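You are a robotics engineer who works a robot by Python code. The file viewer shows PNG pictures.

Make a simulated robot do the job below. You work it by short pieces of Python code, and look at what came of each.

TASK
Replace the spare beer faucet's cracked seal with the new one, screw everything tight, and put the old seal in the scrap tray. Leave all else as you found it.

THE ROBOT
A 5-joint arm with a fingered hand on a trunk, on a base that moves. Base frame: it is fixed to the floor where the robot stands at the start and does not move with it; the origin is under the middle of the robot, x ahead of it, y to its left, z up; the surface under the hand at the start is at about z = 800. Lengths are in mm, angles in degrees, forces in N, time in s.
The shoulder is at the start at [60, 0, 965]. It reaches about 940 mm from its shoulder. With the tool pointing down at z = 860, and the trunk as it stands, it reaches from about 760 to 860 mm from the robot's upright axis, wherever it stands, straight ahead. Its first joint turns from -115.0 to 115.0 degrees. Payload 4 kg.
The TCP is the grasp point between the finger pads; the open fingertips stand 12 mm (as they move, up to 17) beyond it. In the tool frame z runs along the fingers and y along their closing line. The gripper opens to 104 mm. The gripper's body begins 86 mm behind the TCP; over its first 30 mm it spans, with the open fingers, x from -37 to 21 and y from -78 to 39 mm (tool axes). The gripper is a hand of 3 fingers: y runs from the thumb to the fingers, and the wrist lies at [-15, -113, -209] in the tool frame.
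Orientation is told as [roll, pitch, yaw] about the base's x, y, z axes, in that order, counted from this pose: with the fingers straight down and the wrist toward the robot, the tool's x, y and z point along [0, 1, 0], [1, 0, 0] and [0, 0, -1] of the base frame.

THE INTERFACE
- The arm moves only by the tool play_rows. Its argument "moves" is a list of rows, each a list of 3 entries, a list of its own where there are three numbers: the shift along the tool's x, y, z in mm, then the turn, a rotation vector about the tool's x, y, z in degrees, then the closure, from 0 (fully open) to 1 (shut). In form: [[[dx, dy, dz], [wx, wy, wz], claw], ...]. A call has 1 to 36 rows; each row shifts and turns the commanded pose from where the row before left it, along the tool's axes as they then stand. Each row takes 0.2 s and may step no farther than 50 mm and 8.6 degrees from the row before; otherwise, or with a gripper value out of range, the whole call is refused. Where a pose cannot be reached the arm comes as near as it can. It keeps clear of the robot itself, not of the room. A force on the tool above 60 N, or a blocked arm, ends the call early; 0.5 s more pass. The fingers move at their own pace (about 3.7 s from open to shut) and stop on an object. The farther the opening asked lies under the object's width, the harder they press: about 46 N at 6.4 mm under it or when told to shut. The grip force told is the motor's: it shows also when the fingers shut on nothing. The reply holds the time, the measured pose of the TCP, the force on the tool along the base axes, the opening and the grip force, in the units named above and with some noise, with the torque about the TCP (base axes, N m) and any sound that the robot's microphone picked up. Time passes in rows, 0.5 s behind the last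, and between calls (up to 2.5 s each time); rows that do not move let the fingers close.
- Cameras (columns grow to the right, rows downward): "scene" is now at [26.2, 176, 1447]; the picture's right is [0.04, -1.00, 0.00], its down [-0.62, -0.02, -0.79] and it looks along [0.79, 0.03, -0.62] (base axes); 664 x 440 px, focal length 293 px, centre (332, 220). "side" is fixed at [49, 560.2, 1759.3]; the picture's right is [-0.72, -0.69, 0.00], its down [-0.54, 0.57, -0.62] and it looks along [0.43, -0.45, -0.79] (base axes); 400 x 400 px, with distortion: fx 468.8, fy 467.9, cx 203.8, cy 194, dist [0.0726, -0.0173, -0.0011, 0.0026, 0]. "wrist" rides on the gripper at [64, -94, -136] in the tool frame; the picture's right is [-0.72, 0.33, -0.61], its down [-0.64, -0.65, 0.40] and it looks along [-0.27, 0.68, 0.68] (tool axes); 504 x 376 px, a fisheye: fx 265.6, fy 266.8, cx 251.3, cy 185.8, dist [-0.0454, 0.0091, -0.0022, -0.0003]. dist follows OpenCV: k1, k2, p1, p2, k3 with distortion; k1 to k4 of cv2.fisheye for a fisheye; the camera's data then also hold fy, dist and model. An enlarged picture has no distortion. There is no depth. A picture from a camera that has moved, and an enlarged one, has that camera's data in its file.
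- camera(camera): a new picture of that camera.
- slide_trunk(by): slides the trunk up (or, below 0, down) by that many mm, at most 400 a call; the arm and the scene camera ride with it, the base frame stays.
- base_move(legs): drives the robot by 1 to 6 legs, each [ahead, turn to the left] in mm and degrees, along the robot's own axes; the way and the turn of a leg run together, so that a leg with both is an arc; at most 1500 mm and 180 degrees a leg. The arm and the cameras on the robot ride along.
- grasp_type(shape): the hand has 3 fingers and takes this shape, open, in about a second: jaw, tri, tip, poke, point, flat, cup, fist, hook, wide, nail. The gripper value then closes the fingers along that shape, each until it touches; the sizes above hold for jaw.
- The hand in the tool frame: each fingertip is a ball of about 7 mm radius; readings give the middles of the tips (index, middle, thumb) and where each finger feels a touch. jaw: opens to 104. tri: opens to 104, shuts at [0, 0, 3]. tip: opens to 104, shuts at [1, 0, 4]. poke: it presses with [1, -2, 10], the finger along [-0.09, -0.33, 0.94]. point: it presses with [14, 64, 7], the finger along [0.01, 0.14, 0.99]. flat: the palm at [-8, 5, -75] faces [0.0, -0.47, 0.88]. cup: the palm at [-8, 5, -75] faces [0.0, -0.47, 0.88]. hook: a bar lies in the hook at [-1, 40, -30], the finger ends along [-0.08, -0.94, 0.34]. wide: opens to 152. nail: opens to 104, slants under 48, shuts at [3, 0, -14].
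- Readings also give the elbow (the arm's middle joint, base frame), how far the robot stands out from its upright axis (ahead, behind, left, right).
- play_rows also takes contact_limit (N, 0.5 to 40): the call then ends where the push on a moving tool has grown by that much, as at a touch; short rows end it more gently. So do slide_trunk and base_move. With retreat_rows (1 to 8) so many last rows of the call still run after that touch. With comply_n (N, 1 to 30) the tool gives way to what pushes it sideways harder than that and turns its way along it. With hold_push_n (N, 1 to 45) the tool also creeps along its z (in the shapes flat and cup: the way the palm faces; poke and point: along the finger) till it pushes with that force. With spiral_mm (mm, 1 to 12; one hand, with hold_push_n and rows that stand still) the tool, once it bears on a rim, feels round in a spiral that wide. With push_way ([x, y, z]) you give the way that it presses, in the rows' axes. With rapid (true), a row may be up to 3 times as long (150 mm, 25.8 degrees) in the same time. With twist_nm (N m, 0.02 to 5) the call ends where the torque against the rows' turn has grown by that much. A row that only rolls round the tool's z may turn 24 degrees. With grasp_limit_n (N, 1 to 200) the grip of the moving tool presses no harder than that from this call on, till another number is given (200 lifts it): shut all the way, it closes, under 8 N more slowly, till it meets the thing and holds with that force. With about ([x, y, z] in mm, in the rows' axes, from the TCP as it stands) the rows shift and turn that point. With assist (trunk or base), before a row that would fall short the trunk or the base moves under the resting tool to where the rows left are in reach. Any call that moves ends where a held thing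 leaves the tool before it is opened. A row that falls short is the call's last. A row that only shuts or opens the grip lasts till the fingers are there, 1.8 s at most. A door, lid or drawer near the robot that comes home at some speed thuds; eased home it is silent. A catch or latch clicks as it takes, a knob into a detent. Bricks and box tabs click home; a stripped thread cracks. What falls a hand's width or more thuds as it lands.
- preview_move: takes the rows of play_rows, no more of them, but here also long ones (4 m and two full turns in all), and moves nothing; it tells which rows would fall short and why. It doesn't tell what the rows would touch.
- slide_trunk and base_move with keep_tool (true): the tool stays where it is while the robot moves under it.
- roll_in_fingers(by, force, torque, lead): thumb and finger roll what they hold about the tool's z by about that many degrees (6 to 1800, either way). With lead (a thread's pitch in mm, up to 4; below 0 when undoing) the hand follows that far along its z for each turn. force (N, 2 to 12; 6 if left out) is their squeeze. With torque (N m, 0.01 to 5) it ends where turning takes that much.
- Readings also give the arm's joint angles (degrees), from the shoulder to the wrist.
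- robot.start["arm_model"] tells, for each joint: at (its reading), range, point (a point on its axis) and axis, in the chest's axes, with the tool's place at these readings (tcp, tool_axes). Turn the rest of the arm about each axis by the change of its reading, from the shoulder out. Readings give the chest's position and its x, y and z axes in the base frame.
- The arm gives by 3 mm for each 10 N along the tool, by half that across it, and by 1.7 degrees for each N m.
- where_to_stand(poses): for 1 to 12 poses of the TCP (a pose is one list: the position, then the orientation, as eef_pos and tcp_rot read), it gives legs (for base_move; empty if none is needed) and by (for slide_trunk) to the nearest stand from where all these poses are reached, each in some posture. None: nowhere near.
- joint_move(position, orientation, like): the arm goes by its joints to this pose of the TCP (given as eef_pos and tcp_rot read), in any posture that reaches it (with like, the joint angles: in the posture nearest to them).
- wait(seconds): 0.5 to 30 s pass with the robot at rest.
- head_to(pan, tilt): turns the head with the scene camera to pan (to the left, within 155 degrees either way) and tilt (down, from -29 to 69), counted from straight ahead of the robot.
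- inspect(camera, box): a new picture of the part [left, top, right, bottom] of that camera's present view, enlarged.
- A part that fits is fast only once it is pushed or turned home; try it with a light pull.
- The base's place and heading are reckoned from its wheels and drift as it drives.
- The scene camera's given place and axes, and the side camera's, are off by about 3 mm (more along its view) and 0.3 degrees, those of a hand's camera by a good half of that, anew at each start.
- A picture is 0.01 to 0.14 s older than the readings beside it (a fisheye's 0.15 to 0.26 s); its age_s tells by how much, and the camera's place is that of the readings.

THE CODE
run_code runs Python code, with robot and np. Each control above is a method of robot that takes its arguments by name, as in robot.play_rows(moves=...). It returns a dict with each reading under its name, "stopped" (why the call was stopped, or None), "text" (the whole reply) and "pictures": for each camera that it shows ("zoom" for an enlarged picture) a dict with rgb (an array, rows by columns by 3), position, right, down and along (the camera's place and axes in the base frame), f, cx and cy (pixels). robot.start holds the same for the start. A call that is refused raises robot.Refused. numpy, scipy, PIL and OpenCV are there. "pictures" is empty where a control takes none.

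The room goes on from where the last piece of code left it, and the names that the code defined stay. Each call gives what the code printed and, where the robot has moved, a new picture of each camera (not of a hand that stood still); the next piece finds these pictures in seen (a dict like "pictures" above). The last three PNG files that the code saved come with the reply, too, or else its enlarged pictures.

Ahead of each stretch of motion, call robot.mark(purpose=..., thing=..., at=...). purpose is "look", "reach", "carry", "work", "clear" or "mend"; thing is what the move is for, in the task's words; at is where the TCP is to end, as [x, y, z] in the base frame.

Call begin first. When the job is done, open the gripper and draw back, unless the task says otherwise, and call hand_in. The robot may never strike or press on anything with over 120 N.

Request:
begin()

```text
The code runs in /workdir/runs/start0.
time: 0.0
eef_pos: [659.9, 22.4, 1154.8]
tcp_rot: [0.3, 0.1, 0.2]
ft_force: [-0.2, 1.0, -1.0]
wrist_torque: [0.01, 0.01, 0.0]
grip_width: 103.6
finger_force: 0.0
shape: jaw
fingertips: [[5.7, 58.1, 3.3], [-10.8, 59.4, 3.9], [0.1, -59.1, 1.6]]
joint angles: [-0.7, 18.1, 0.0, 63.8, 0.0, 61.2, 0.6]
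elbow: [202.7, 3.2, 1276.8]
trunk travel left (down, up): [-478.0, 512.0]
robot x, y, heading: [-1.7, -1.3, 0.1]
stands out: [736.0, 286.0, 326.0, 326.0]
chest position: [0.6, 0.4, 963.9]
chest axes: [[1.0, 0.0, 0.0], [0.0, 1.0, -0.0001], [0.0, 0.0001, 1.0]]
head pan, tilt: [2.0, 38.2]
at 0 s; pictures: scene, wrist, side
```

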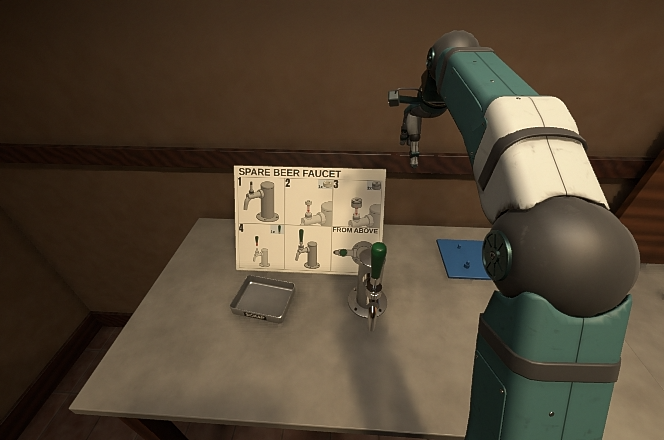

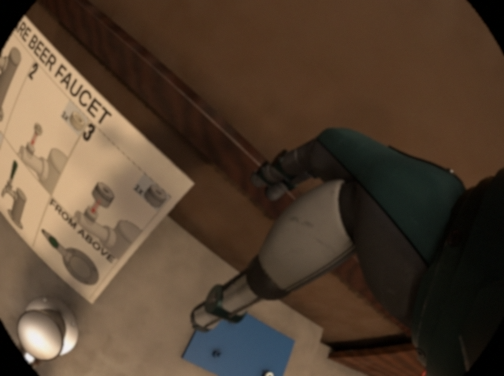

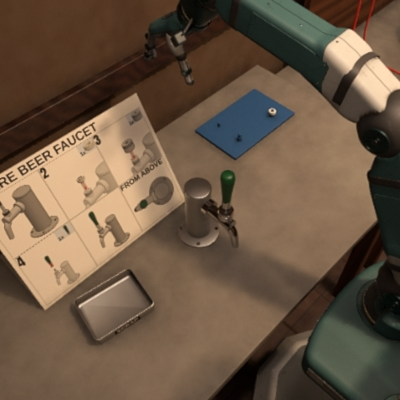

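```python
from PIL import Image
import cv2, json
print({k:(v if k not in('pictures',) else None) for k,v in robot.start.items()})
def save(img,name,s=1):
    im=Image.fromarray(img)
    if s!=1: im=im.resize((int(im.width*s),int(im.height*s)),Image.LANCZOS)
    im.save(name)
def insp(cam,box,name,s=1):
    r=robot.inspect(camera=cam,box=box)
    p=r['pictures']['zoom']
    save(p['rgb'],name,s)
    return p
p=insp('scene',[228,160,392,280],'a.png')
print({k:v for k,v in p.items() if k!='rgb'},p['rgb'].shape)
p2=insp('scene',[330,230,420,340],'b.png')
p3=insp('side',[190,80,300,170],'c.png')
```

```text
{'stopped': None, 'text': 'time: 0.0\neef_pos: [659.9, 22.4, 1154.8]\ntcp_rot: [0.3, 0.1, 0.2]\nft_force: [-0.2, 1.0, -1.0]\nwrist_torque: [0.01, 0.01, 0.0]\ngrip_width: 103.6\nfinger_force: 0.0\nshape: jaw\nfingertips: [[5.7, 58.1, 3.3], [-10.8, 59.4, 3.9], [0.1, -59.1, 1.6]]\njoint angles: [-0.7, 18.1, 0.0, 63.8, 0.0, 61.2, 0.6]\nelbow: [202.7, 3.2, 1276.8]\ntrunk travel left (down, up): [-478.0, 512.0]\nrobot x, y, heading: [-1.7, -1.3, 0.1]\nstands out: [736.0, 286.0, 326.0, 326.0]\nchest position: [0.6, 0.4, 963.9]\nchest axes: [[1.0, 0.0, 0.0], [0.0, 1.0, -0.0001], [0.0, 0.0001, 1.0]]\nhead pan, tilt: [2.0, 38.2]', 'time': 0.0, 'eef_pos': [659.9, 22.4, 1154.8], 'tcp_rot': [0.3, 0.1, 0.2], 'ft_force': [-0.2, 1.0, -1.0], 'wrist_torque': [0.01, 0.01, 0.0], 'grip_width': 103.6, 'finger_force': 0.0, 'shape': 'jaw', 'fingertips': [[5.7, 58.1, 3.3], [-10.8, 59.4, 3.9], [0.1, -59.1, 1.6]], 'joint angles': [-0.7, 18.1, 0.0, 63.8, 0.0, 61.2, 0.6], 'elbow': [202.7, 3.2, 1276.8], 'trunk travel left (down, up)': [-478.0, 512.0], 'robot x, y, heading': [-1.7, -1.3, 0.1], 'stands out': [736.0, 286.0, 326.0, 326.0], 'chest position': [0.6, 0.4, 963.9], 'chest axes': [[1.0, 0.0, 0.0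], [0.0, 1.0, -0.0001], [0.0, 0.0001, 1.0]], 'head pan, tilt': [2.0, 38.2], 'pictures': None, 'arm_model': {'at': [-0.68, 18.06, 0.0, 63.78, 0.0, 61.16, 0.55], 'range': [[-112.0, 112.0], [-18.0, 155.0], [0.0, 0.0], [2.0, 147.0], [0.0, 0.0], [-115.0, 115.0], [-172.0, 172.0]], 'point': [[60.0, -0.1, -99.9], [60.0, -0.1, 0.1], [91.5, 0.3, 96.9], [200.7, 1.6, 311.1], [307.7, 2.8, 364.2], [546.4, 5.7, 398.4], [588.5, 6.2, 342.5]], 'axis': [[0.0, 0.0001, -1.0], [-0.0119, 0.9999, 0.0001], [0.0, 0.0, 0.0], [-0.0119, 0.9999, 0.0001], [0.0, 0.0, 0.0], [-0.0119, 0.9999, 0.0001], [0.6018, 0.0072, -0.7986]], 'slides': [False, False, False, False, False, False, False], 'tcp': [659.8, 22.5, 189.3], 'tool_axes': [[-0.0042, 1.0, 0.0059], [1.0, 0.0042, 0.0], [0.0, 0.0059, -1.0]]}}
{'position': array([  26.2,  176. , 1447. ]), 'right': array([ 3.560e-02, -9.994e-01,  1.000e-04]), 'down': array([-0.618 , -0.0221, -0.7859]), 'along': array([ 0.7854,  0.0279, -0.6184]), 'f': 1073.4, 'cx': 412.7, 'cy': 220.0, 'age_s': 0.02} (440, 664, 3)
at 0 s; pictures: a.png, b.png, c.png
```

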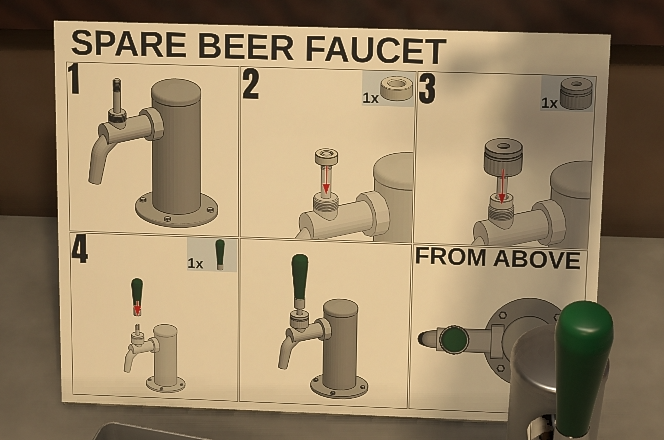

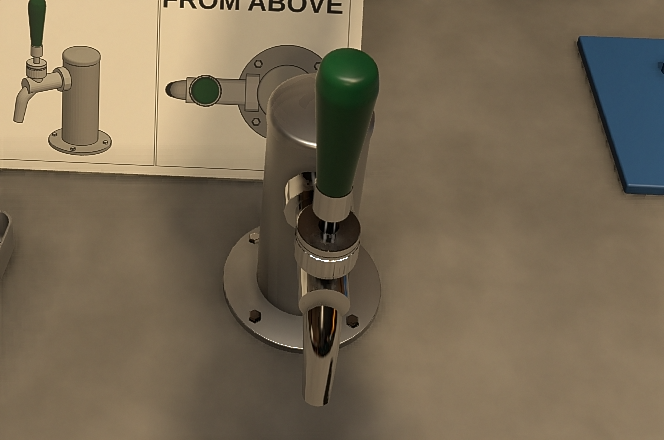

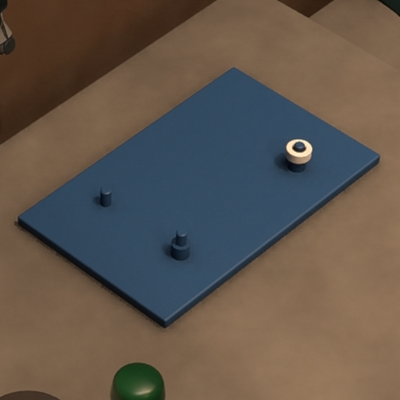

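```python
p=insp('scene',[232,175,290,225],'a.png')
p2=insp('scene',[282,175,340,228],'b.png')
p3=insp('scene',[330,175,388,228],'c.png')
```

```text
at 0 s; pictures: a.png, b.png, c.png
```

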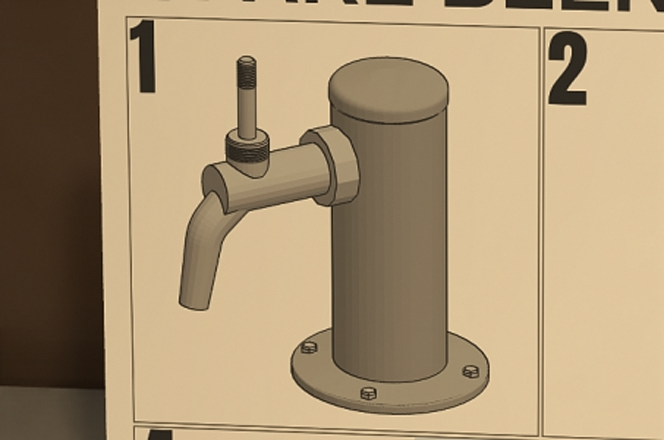

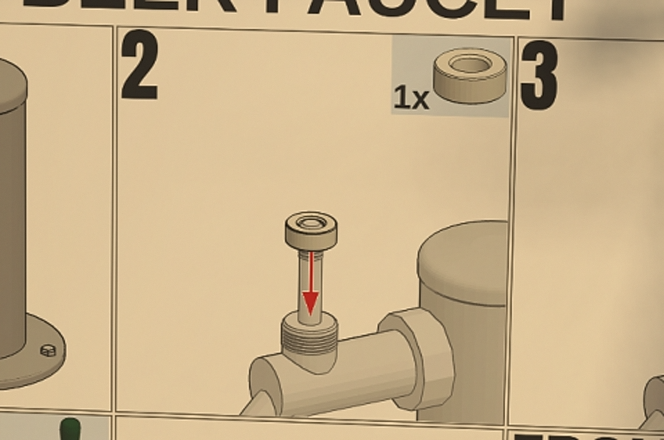

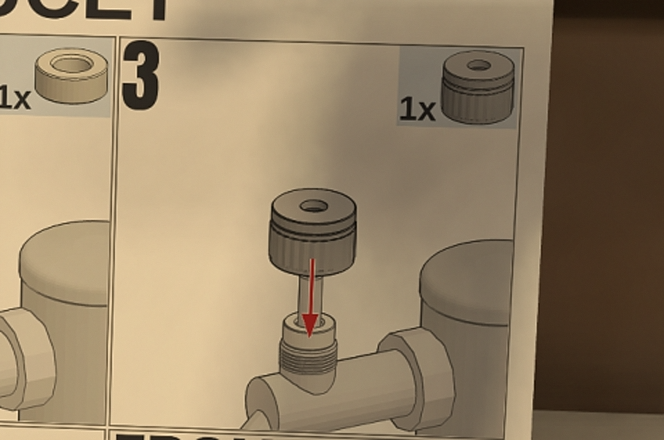

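```python
zs=insp('scene',[340,236,410,336],'a.png',2)
zd=insp('side',[185,165,255,255],'b.png',2)
p3=insp('scene',[232,222,335,275],'c.png')
for p in (zs,zd): print({k:v for k,v in p.items() if k!='rgb'},p['rgb'].shape)
```

```text
{'position': array([  26.2,  176. , 1447. ]), 'right': array([ 3.560e-02, -9.994e-01,  1.000e-04]), 'down': array([-0.618 , -0.0221, -0.7859]), 'along': array([ 0.7854,  0.0279, -0.6184]), 'f': 1288.1, 'cx': 142.8, 'cy': -70.4, 'age_s': 0.02} (440, 664, 3)
{'position': array([  49. ,  560.2, 1759.3]), 'right': array([-0.7234, -0.6904,  0.    ]), 'down': array([-0.5424,  0.5683, -0.6187]), 'along': array([ 0.4272, -0.4476, -0.7856]), 'f': 2080.6, 'cx': 128.3, 'cy': 128.8, 'age_s': 0.077} (400, 400, 3)
at 0 s; pictures: a.png, b.png, c.png
```

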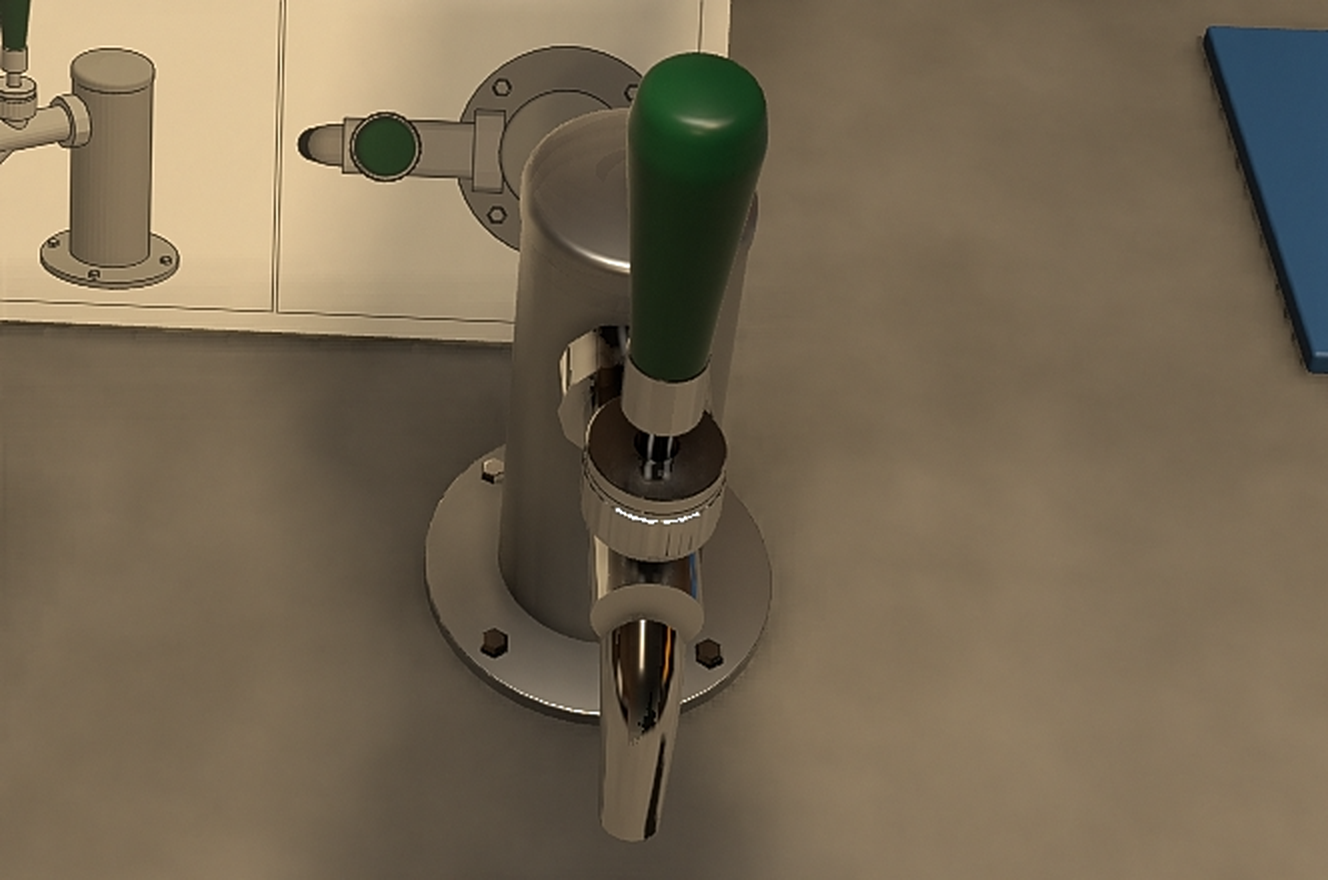

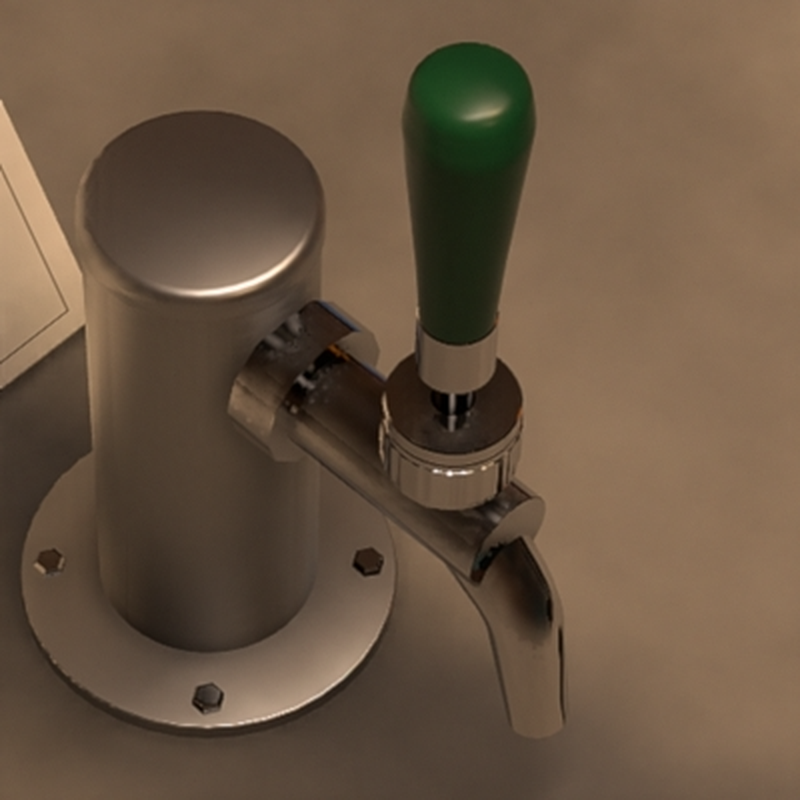

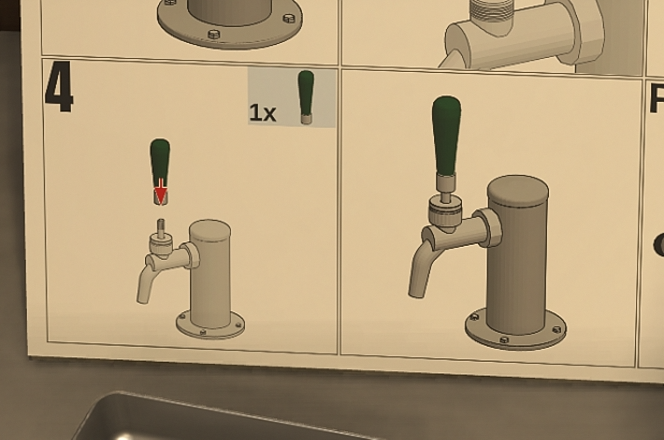

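```python
def ray(p,u,v):
    d=np.array(p['along'])+np.array(p['right'])*(u-p['cx'])/p['f']+np.array(p['down'])*(v-p['cy'])/p.get('fy',p['f'])
    return np.array(p['position'],float),d/np.linalg.norm(d)
def tri(*rs):
    A=np.zeros((3,3));b=np.zeros(3)
    for o,d in rs:
        M=np.eye(3)-np.outer(d,d);A+=M;b+=M@o
    x=np.linalg.solve(A,b)
    return x.round(1),[round(float(np.linalg.norm(np.cross(x-o,d))),1) for o,d in rs]
def onz(r,z):
    o,d=r;return (o+d*(z-o[2])/d[2]).round(1)
def proj(p,X):
    q=np.array(X,float)-p['position'];z=q@p['along']
    return np.array([p['cx']+p['f']*(q@p['right'])/z,p['cy']+p.get('fy',p['f'])*(q@p['down'])/z])
for n,a,b in [('bonnet top',(657,447),(453,403)),('handle top ball centre',(698,112),(469,108)),('tower top',(640,185),(201,200)),('bolt near left',(494,640),(208,696)),('bolt near right',(709,651),(368,560)),('bolt far left',(492,468),(49,560)),('spout end',(630,825),(538,722))]:
    print(n,tri(ray(zs,a[0]/2,a[1]/2),ray(zd,b[0]/2,b[1]/2)))
ms=insp('scene',[430,232,500,285],'a.png',2)
md=insp('side',[205,95,285,160],'b.png',2)
ts=insp('scene',[222,268,305,328],'c.png',1)
```

```text
bonnet top (array([420.9, 103. , 960.1]), [1.7, 1.7])
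handle top ball centre (array([ 420.3,  104.3, 1070. ]), [1.5, 1.5])
tower top (array([506.5, 100.8, 961.4]), [1.3, 1.3])
bolt near left (array([476.2, 132.1, 802.8]), [1.8, 1.8])
bolt near right (array([474.7,  69.8, 803. ]), [1.7, 1.7])
bolt far left (array([538.4, 131. , 803.4]), [1.7, 1.7])
spout end (array([386.9, 102.9, 854.5]), [1.6, 1.6])
at 0 s; pictures: a.png, b.png, c.png
```

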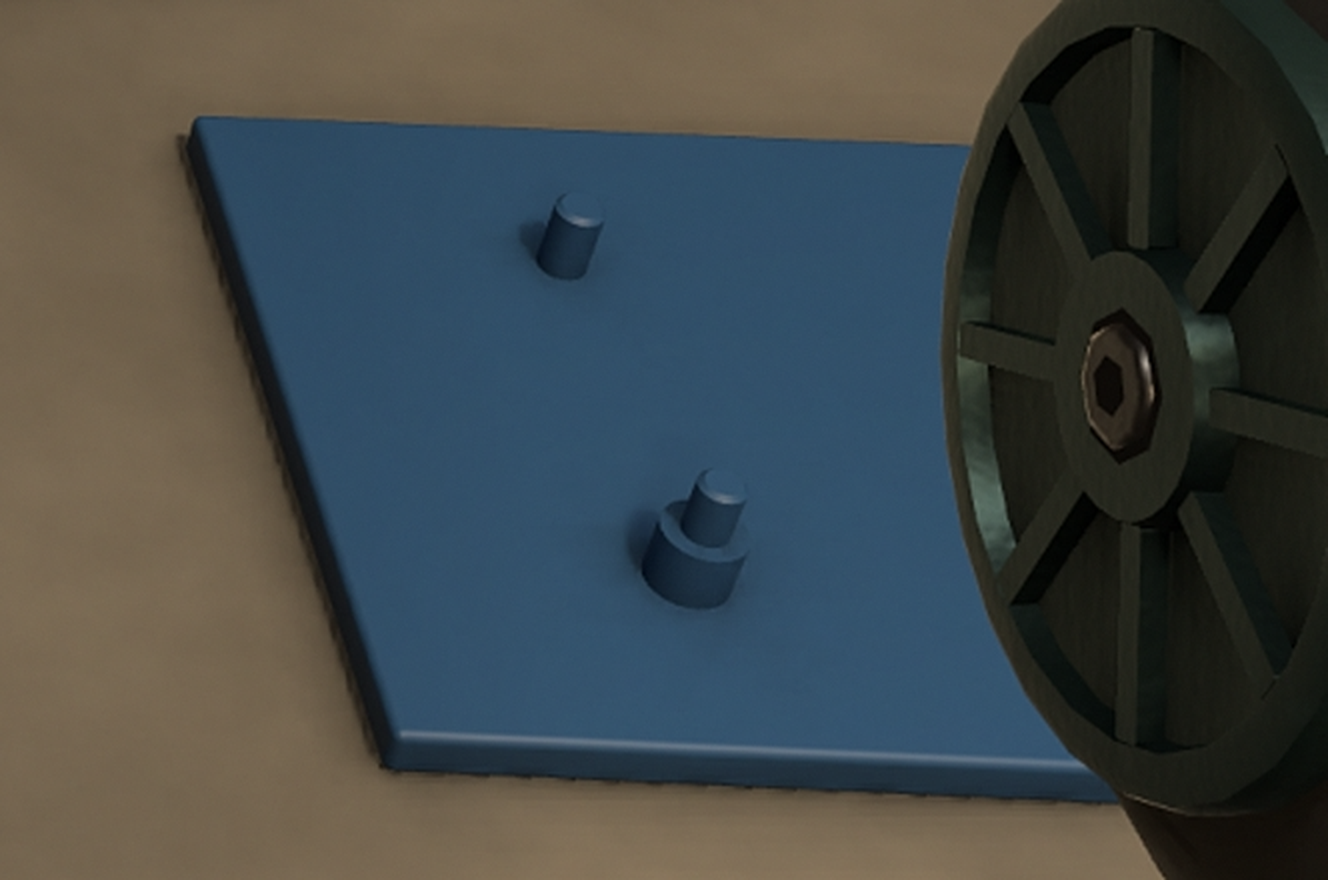

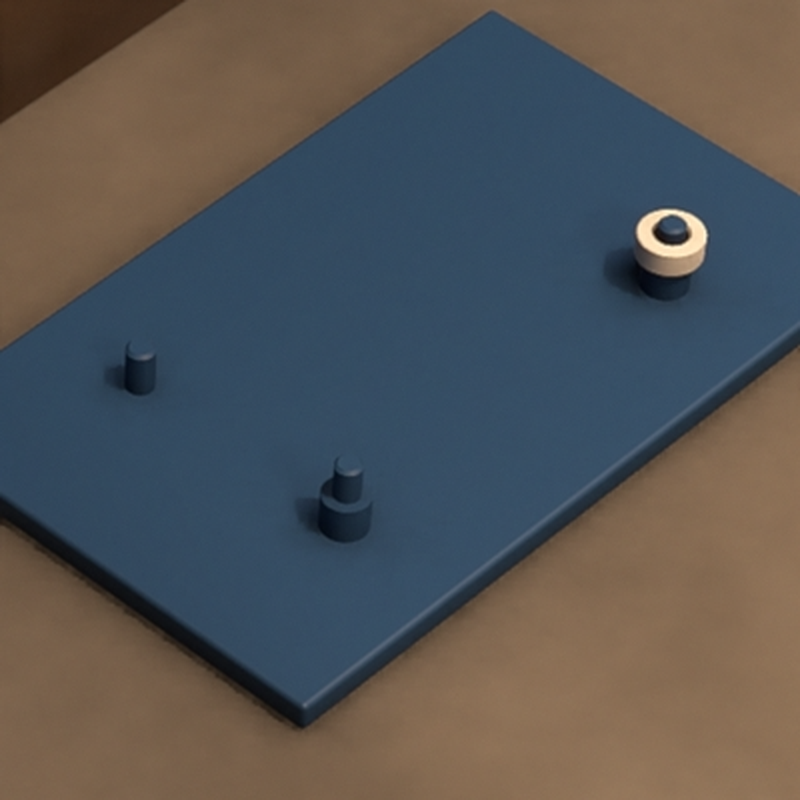

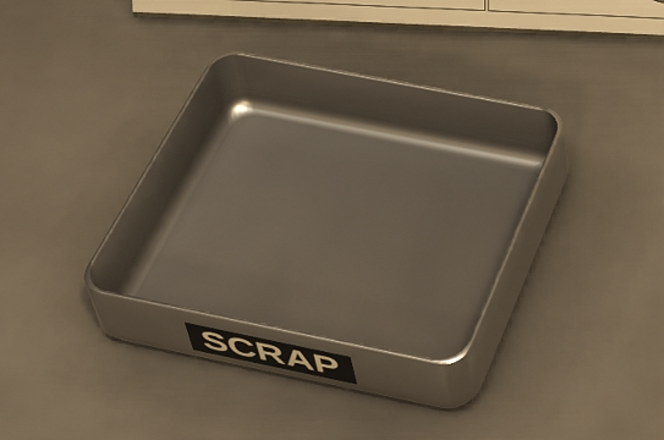

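```python
for n,a,b in [('pegA top',(580,209),(141,349)),('pegA base',(563,260),(141,383)),('pegB top',(721,486),(348,465)),('pegB step',(704,530),(346,494)),('pegB base',(690,570),(344,520)),('mat corner',(398,733),(304,706))]:
    print(n,tri(ray(ms,a[0]/2,a[1]/2),ray(md,b[0]/2,b[1]/2)))
for z in (826,828,830,832): print('seal peg top',onz(ray(md,672/2,224/2),z))
print('seal peg base',onz(ray(md,664/2,279/2),804))
for c in [(230,50),(562,110),(458,365),(82,285)]: print(onz(ray(ts,*c),822))
print('tray ctr', onz(ray(ts,325,240),800))
S=robot.start['pictures']['scene']
for c in [(70,410),(470,437),(199,218),(237,272),(378,278)]: print(c,onz(ray(S,*c),798))
D=robot.start['pictures']['side'];print({k:v for k,v in D.items() if k!='rgb'})
W=robot.start['pictures']['wrist'];print({k:v for k,v in W.items() if k!='rgb'})
print('sheet top right',tri(ray(S,386,169),ray(D,136,94)))
def yaw_at(x,y): return np.degrees(np.arctan2(y,x-60))
for P in [[421,103,1060],[421,103,950],[421,103,1130],[690,-185,910],[610,-190,830],[600,-330,830],[520,370,840]]:
    r=robot.where_to_stand(poses=[P+[0,0,yaw_at(*P[:2])-1.5]])
    print(P,r['text'])
```

```text
pegA top (array([ 712.5, -199.6,  818.2]), [1.7, 1.7])
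pegA base (array([ 712.1, -199.6,  805.2]), [1.9, 1.9])
pegB top (array([ 631.8, -197. ,  827.7]), [1.5, 1.5])
pegB step (array([ 631.7, -197.1,  816.5]), [1.7, 1.7])
pegB base (array([ 632.2, -197.8,  805.7]), [1.8, 1.8])
mat corner (array([ 593.6, -136.5,  804.5]), [1.5, 1.5])
seal peg top [ 628.6 -338.2  826. ]
seal peg top [ 627.3 -336.3  828. ]
seal peg top [ 626.1 -334.4  830. ]
seal peg top [ 624.9 -332.4  832. ]
seal peg base [ 628.8 -338.7  804. ]
[564.7 425.1 822. ]
[540.4 295.  822. ]
[432.6 314.8 822. ]
[458.9 448.7 822. ]
tray ctr [496.1 376.6 800. ]
(70, 410) [228.8 698.2 798. ]
(470, 437) [212.1 -72.4 798. ]
(199, 218) [845.  686.4 798. ]
(237, 272) [594.7 474.2 798. ]
(378, 278) [586.7  64.  798. ]
{'position': array([  49. ,  560.2, 1759.3]), 'right': array([-0.7234, -0.6904,  0.    ]), 'down': array([-0.5424,  0.5683, -0.6187]), 'along': array([ 0.4272, -0.4476, -0.7856]), 'f': 468.8, 'cx': 203.8, 'cy': 194.0, 'fy': 467.9, 'dist': array([ 0.0726, -0.0173, -0.0011,  0.0026,  0.    ]), 'model': 'radial', 'age_s': 0.077}
{'position': array([ 565.7,   86.4, 1289.5]), 'right': array([ 0.3292, -0.7214,  0.6093]), 'down': array([-0.6502, -0.6411, -0.4077]), 'along': array([ 0.6847, -0.2619, -0.6801]), 'f': 265.6, 'cx': 251.3, 'cy': 185.8, 'fy': 266.8, 'dist': array([-0.0454,  0.0091, -0.0022, -0.0003]), 'model': 'fisheye', 'age_s': 0.185}
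sheet top right (array([ 744.2,   55.6, 1060.6]), [2.5, 2.5])
[421, 103, 1060] legs: []
by: 200.0
[421, 103, 950] legs: []
by: 0.0
[421, 103, 1130] legs: []
by: -100.0
[690, -185, 910] legs: []
by: 100.0
[610, -190, 830] legs: []
by: 0.0
[600, -330, 830] legs: []
by: 0.0
[520, 370, 840] legs: []
by: 0.0
at 0 s; pictures: scene, wrist, side
```

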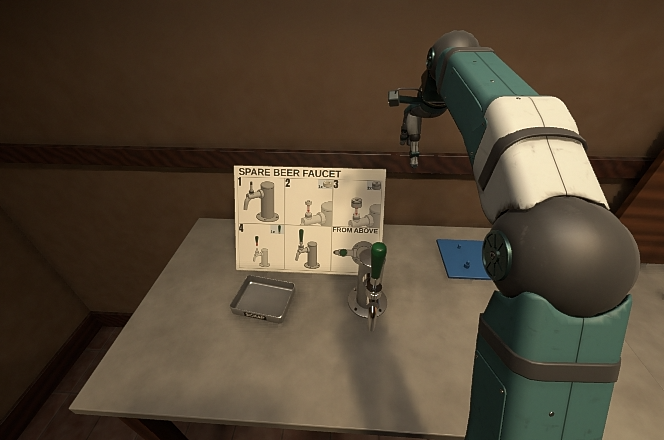

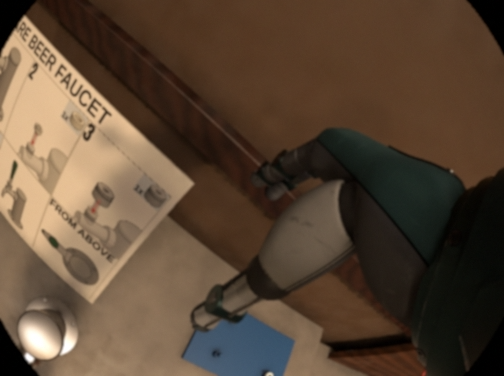

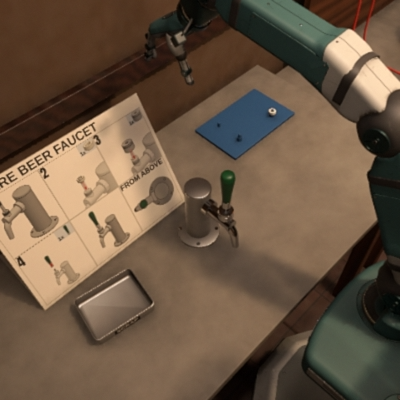

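```python
from scipy.spatial.transform import Rotation as Rot
R0=np.array([[0,1,0],[1,0,0],[0,0,-1.]]).T
def Rtool(rpy): return Rot.from_euler('xyz',rpy,degrees=True).as_matrix()@R0
def tips(r):
    R=Rtool(r['tcp_rot']);return np.array(r['eef_pos'])+np.array(r['fingertips'])@R.T
def projfull(p,X):
    q=np.array(X,float)-p['position'];c=np.array([q@p['right'],q@p['down'],q@p['along']])
    K=np.array([[p['f'],0,p['cx']],[0,p.get('fy',p['f']),p['cy']],[0,0,1.]])
    if p.get('model')=='fisheye':
        return cv2.fisheye.projectPoints(c.reshape(1,1,3),np.zeros(3),np.zeros(3),K,np.array(p['dist'],float))[0].ravel()
    d=np.array(p.get('dist',np.zeros(5)),float)
    return cv2.projectPoints(c.reshape(1,3),np.zeros(3),np.zeros(3),K,d)[0].ravel()
def look(cam,X,name,zoom=6,marks=(),s=2,gain=1.0):
    full=robot.camera(camera=cam)['pictures'][cam]
    h,w=full['rgb'].shape[:2]
    u,v=projfull(full,X);bw,bh=w/zoom/2,h/zoom/2
    u=min(max(u,bw),w-bw);v=min(max(v,bh),h-bh)
    p=robot.inspect(camera=cam,box=[int(round(u-bw)),int(round(v-bh)),int(round(u+bw)),int(round(v+bh))])['pictures']['zoom']
    show(p,name,marks,s,gain)
    return p
def show(p,name,marks=(),s=2,gain=1.0,curves=()):
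    im=cv2.resize(p['rgb'],None,fx=s,fy=s,interpolation=cv2.INTER_CUBIC)
    if gain!=1: im=(255*(im/255.)**(1/gain)).astype(np.uint8)
    im=np.ascontiguousarray(im)
    for m in marks:
        a=proj(p,m[:3])*s
        cv2.drawMarker(im,(int(round(a[0])),int(round(a[1]))),(255,0,0),cv2.MARKER_CROSS,9,1)
        if len(m)>3:
            z=(np.array(m[:3])-p['position'])@p['along']
            cv2.circle(im,(int(round(a[0])),int(round(a[1]))),int(round(m[3]*p['f']/z*s)),(0,255,255),1)
    for c in curves:
        pts=np.array([proj(p,x)*s for x in c])
        cv2.polylines(im,[np.round(pts*16).astype(np.int32)],False,(0,255,255),1,cv2.LINE_AA,4)
    Image.fromarray(im).save(name)
st=robot.start
T=tips(st);print(T)
mk=[list(t)+[7] for t in T]
c0s=look('scene',np.array(st['eef_pos'])+[0,0,20],'a.png',5,mk,gain=1.5)
c0d=look('side',np.array(st['eef_pos'])+[0,0,20],'b.png',4,mk,gain=1.5)
c0w=look('wrist',[670,-230,815],'c.png',4,[[712.5,-199.6,818.2],[631.8,-197,827.7],[627.3,-336.3,828]],gain=1.3)
```

```text
[[ 717.97389341   28.31995233 1151.42849163]
 [ 719.33026954   11.82795425 1150.73983857]
 [ 600.79728021   22.30206858 1153.30369687]]
at 0 s; pictures: a.png, b.png, c.png
```

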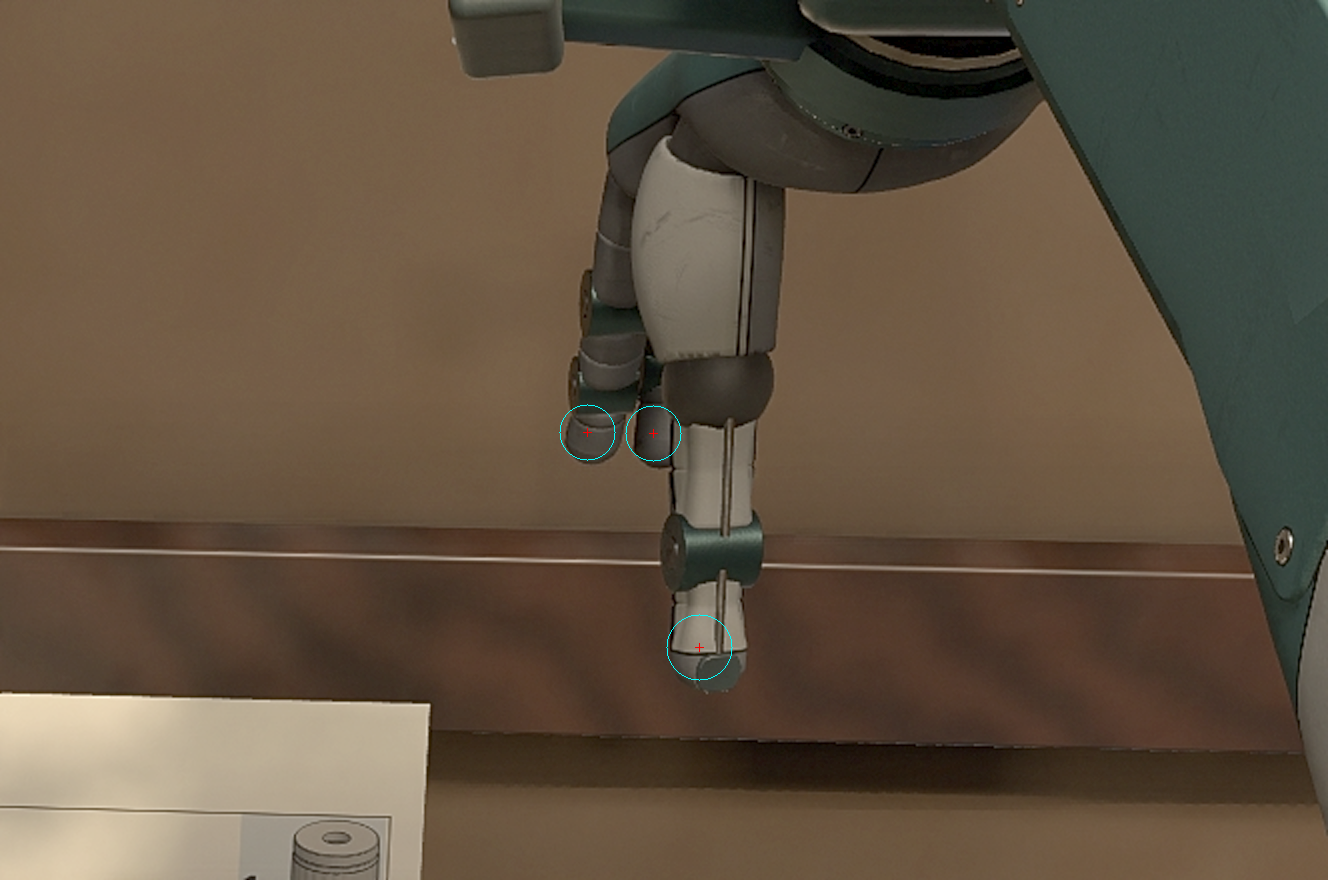

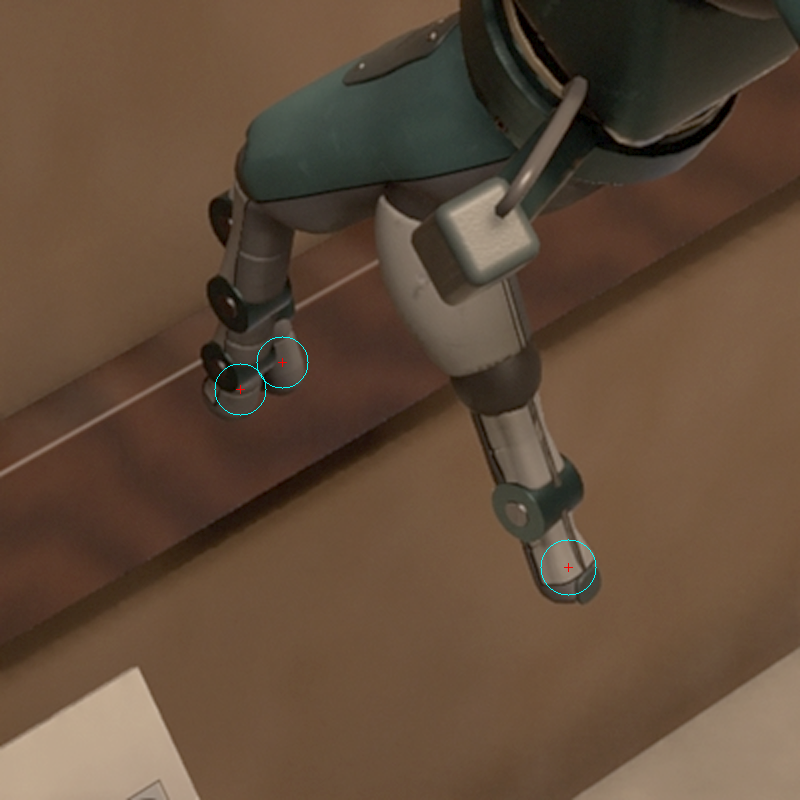

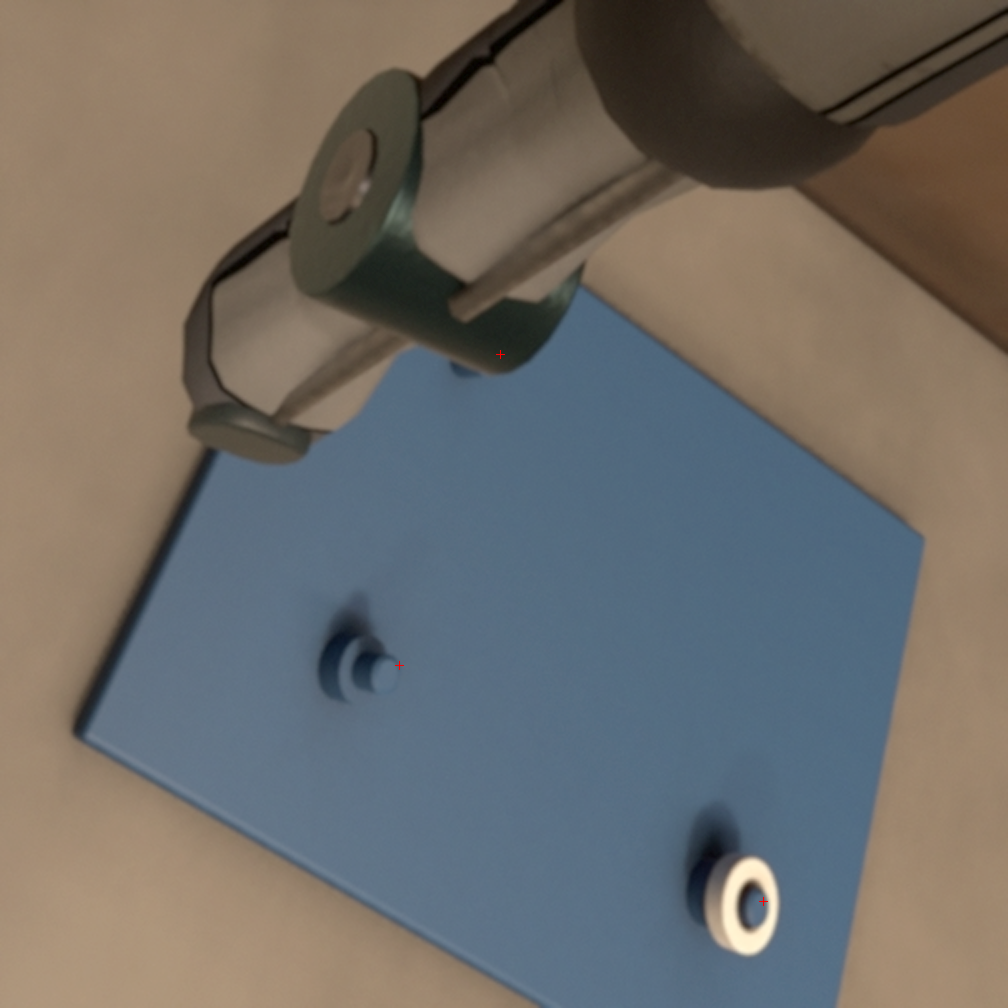

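```python
AM=robot.start['arm_model']
def fk(q):
    R=np.eye(3);t=np.zeros(3);pts=[]
    for i in range(7):
        ax=np.array(AM['axis'][i]);p=np.array(AM['point'][i]);pts.append(R@p+t)
        if np.linalg.norm(ax)<.5: continue
        Ri=Rot.from_rotvec(ax/np.linalg.norm(ax)*np.radians(q[i]-AM['at'][i])).as_matrix()
        t=R@(p-Ri@p)+t;R=R@Ri
    return R@np.array(AM['tcp'])+t,R@np.array(AM['tool_axes']).T,pts
from scipy.optimize import least_squares
def ik(Pc):
    def full(x): return [x[0],x[1],0,x[2],0,x[3],x[4]]
    def res(x):
        p,R,_=fk(full(x));return np.r_[p-Pc,500*R[:2,2]]
    s=least_squares(res,[0,10,80,50,0]);p,R,pts=fk(full(s.x))
    return s.x.round(1),round(s.cost,2),round(np.degrees(np.arctan2(R[1,1],R[0,1])),2),pts[3].round()
for back in (50,70):
    ch=np.array([0.6-back,.4,963.9]);print(back)
    for P in [[421,103,1130],[421,103,1065],[421,103,1000],[421,103,950],[712,-200,900],[712,-200,1000],[632,-197,815],[627,-336,820],[496,377,820]]:
        print(P,ik(np.array(P)-ch))
f0s=look('scene',[421,103,1000],'a.png',6)
f0d=look('side',[421,103,1005],'b.png',6)
```

```text
50
[421, 103, 1130] (array([-12. , -13.9, 104. ,  52.9,  -0. ]), np.float64(0.0), np.float64(12.01), array([ 16., -10., 338.]))
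[421, 103, 1065] (array([-12. , -14.1, 114.6,  42.5,  -0. ]), np.float64(0.0), np.float64(12.01), array([ 15., -10., 338.]))
[421, 103, 1000] (array([-12. , -12.1, 123.5,  31.6,  -0. ]), np.float64(0.0), np.float64(12.01), array([ 26.,  -7., 340.]))
[421, 103, 950] (array([-12. ,  -9. , 129.1,  22.9,  -0. ]), np.float64(0.0), np.float64(12.01), array([ 44.,  -3., 341.]))
[712, -200, 900] (array([17.1, 44.9, 62.2, 35.9, -0. ]), np.float64(0.0), np.float64(-17.12), array([314., -78., 214.]))
[712, -200, 1000] (array([17.1, 43.3, 48.8, 50.9, -0. ]), np.float64(0.0), np.float64(-17.12), array([309., -77., 221.]))
[632, -197, 815] (array([18.9, 37.2, 90.5, 15.3, -0. ]), np.float64(0.0), np.float64(-18.94), array([282., -76., 248.]))
[627, -336, 820] (array([29.9, 44.6, 76.2, 22.1, -0. ]), np.float64(0.0), np.float64(-29.85), array([ 290., -132.,  215.]))
[496, 377, 820] (array([-36.4,  31.4,  99.6,  11.9,  -0. ]), np.float64(0.0), np.float64(36.41), array([228., 124., 270.]))
70
[421, 103, 1130] (array([-11.5, -10.7, 101.1,  52.6,  -0. ]), np.float64(0.0), np.float64(11.47), array([ 34.,  -5., 340.]))
[421, 103, 1065] (array([-11.5, -10.7, 111.6,  42.1,  -0. ]), np.float64(0.0), np.float64(11.47), array([ 34.,  -5., 340.]))
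[421, 103, 1000] (array([-11.5,  -8.7, 120.4,  31.4,  -0. ]), np.float64(0.0), np.float64(11.47), array([ 46.,  -3., 341.]))
[421, 103, 950] (array([-11.5,  -5.7, 125.9,  22.8,  -0. ]), np.float64(0.0), np.float64(11.47), array([ 63.,   1., 341.]))
[712, -200, 900] (array([16.7, 49.3, 54.4, 39.3, -0. ]), np.float64(0.0), np.float64(-16.67), array([330., -81., 193.]))
[712, -200, 1000] (array([16.7, 49.6, 37.8, 55.6, -0. ]), np.float64(0.0), np.float64(-16.67), array([331., -81., 192.]))
[632, -197, 815] (array([18.4, 40.1, 85.4, 17.5, -0. ]), np.float64(0.0), np.float64(-18.38), array([294., -78., 236.]))
[627, -336, 820] (array([29.1, 47.7, 70.6, 24.7, -0. ]), np.float64(0.0), np.float64(-29.05), array([ 302., -134.,  201.]))
[496, 377, 820] (array([-35.3,  33.7,  95.8,  13.5,  -0. ]), np.float64(0.0), np.float64(35.33), array([239., 127., 262.]))
at 0 s; pictures: a.png, b.png
```

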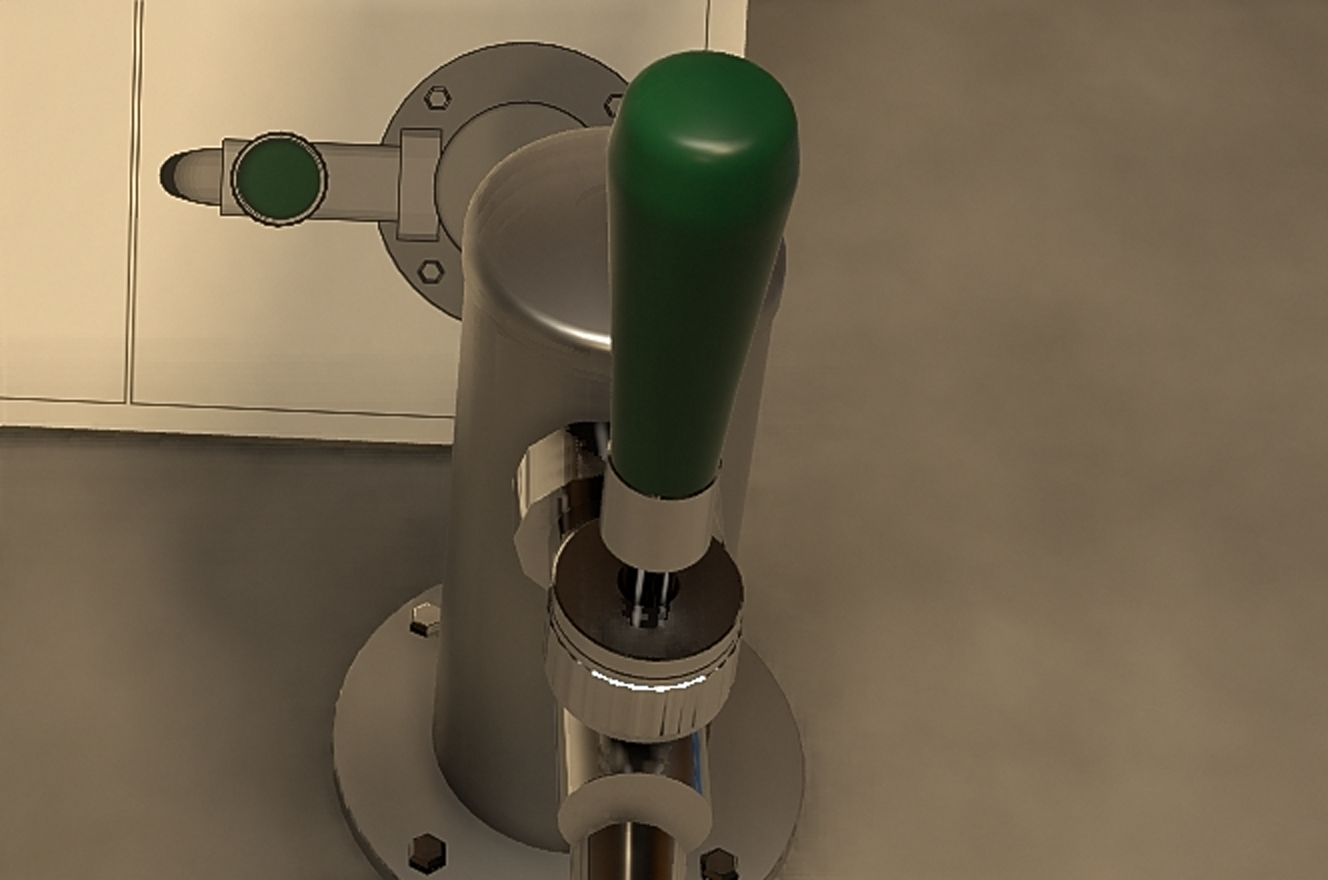

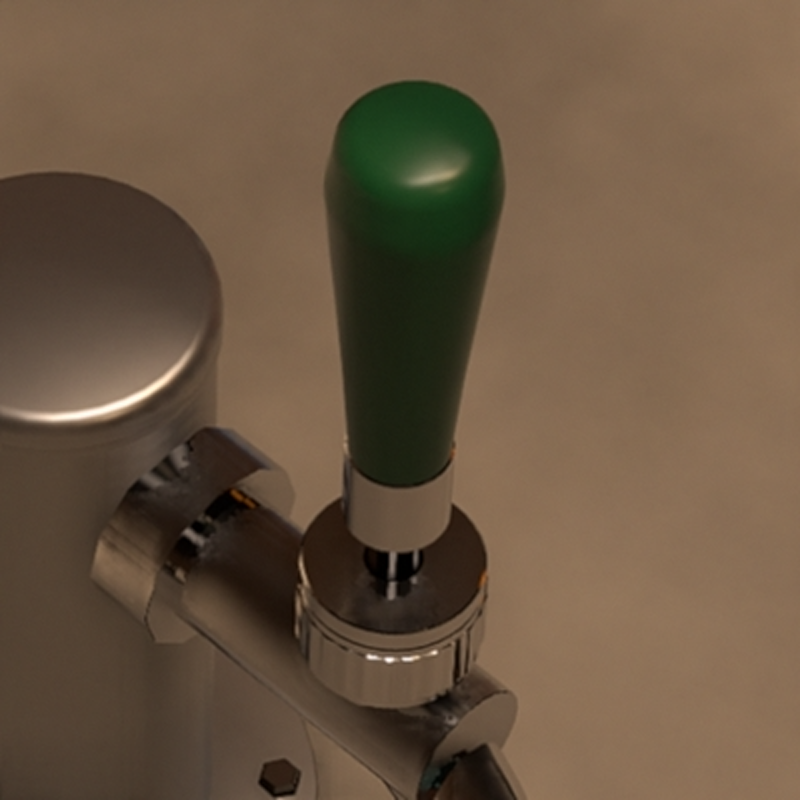

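```python
def circ(c,z,r): 
    a=np.linspace(0,2*np.pi,60);return np.c_[c[0]+r*np.cos(a),c[1]+r*np.sin(a),np.full(60,z)]
cs=onz(ray(f0s,648/2,587/2),960);cd=onz(ray(f0d,394/2,559/2),960);print(cs,cd)
prof=[(960,16.2),(938,16.5),(974,9.5),(990,9.5),(1062,14.5),(1074,13),(1079,8)]
show(f0s,'a.png',curves=[circ(cs,z,r) for z,r in prof],gain=1.4)
show(f0d,'b.png',curves=[circ(cd,z,r) for z,r in prof],gain=1.4)
```

```text
[422.8 102.1 960. ] [420.3 103.3 960. ]
at 0 s; pictures: a.png, b.png
```

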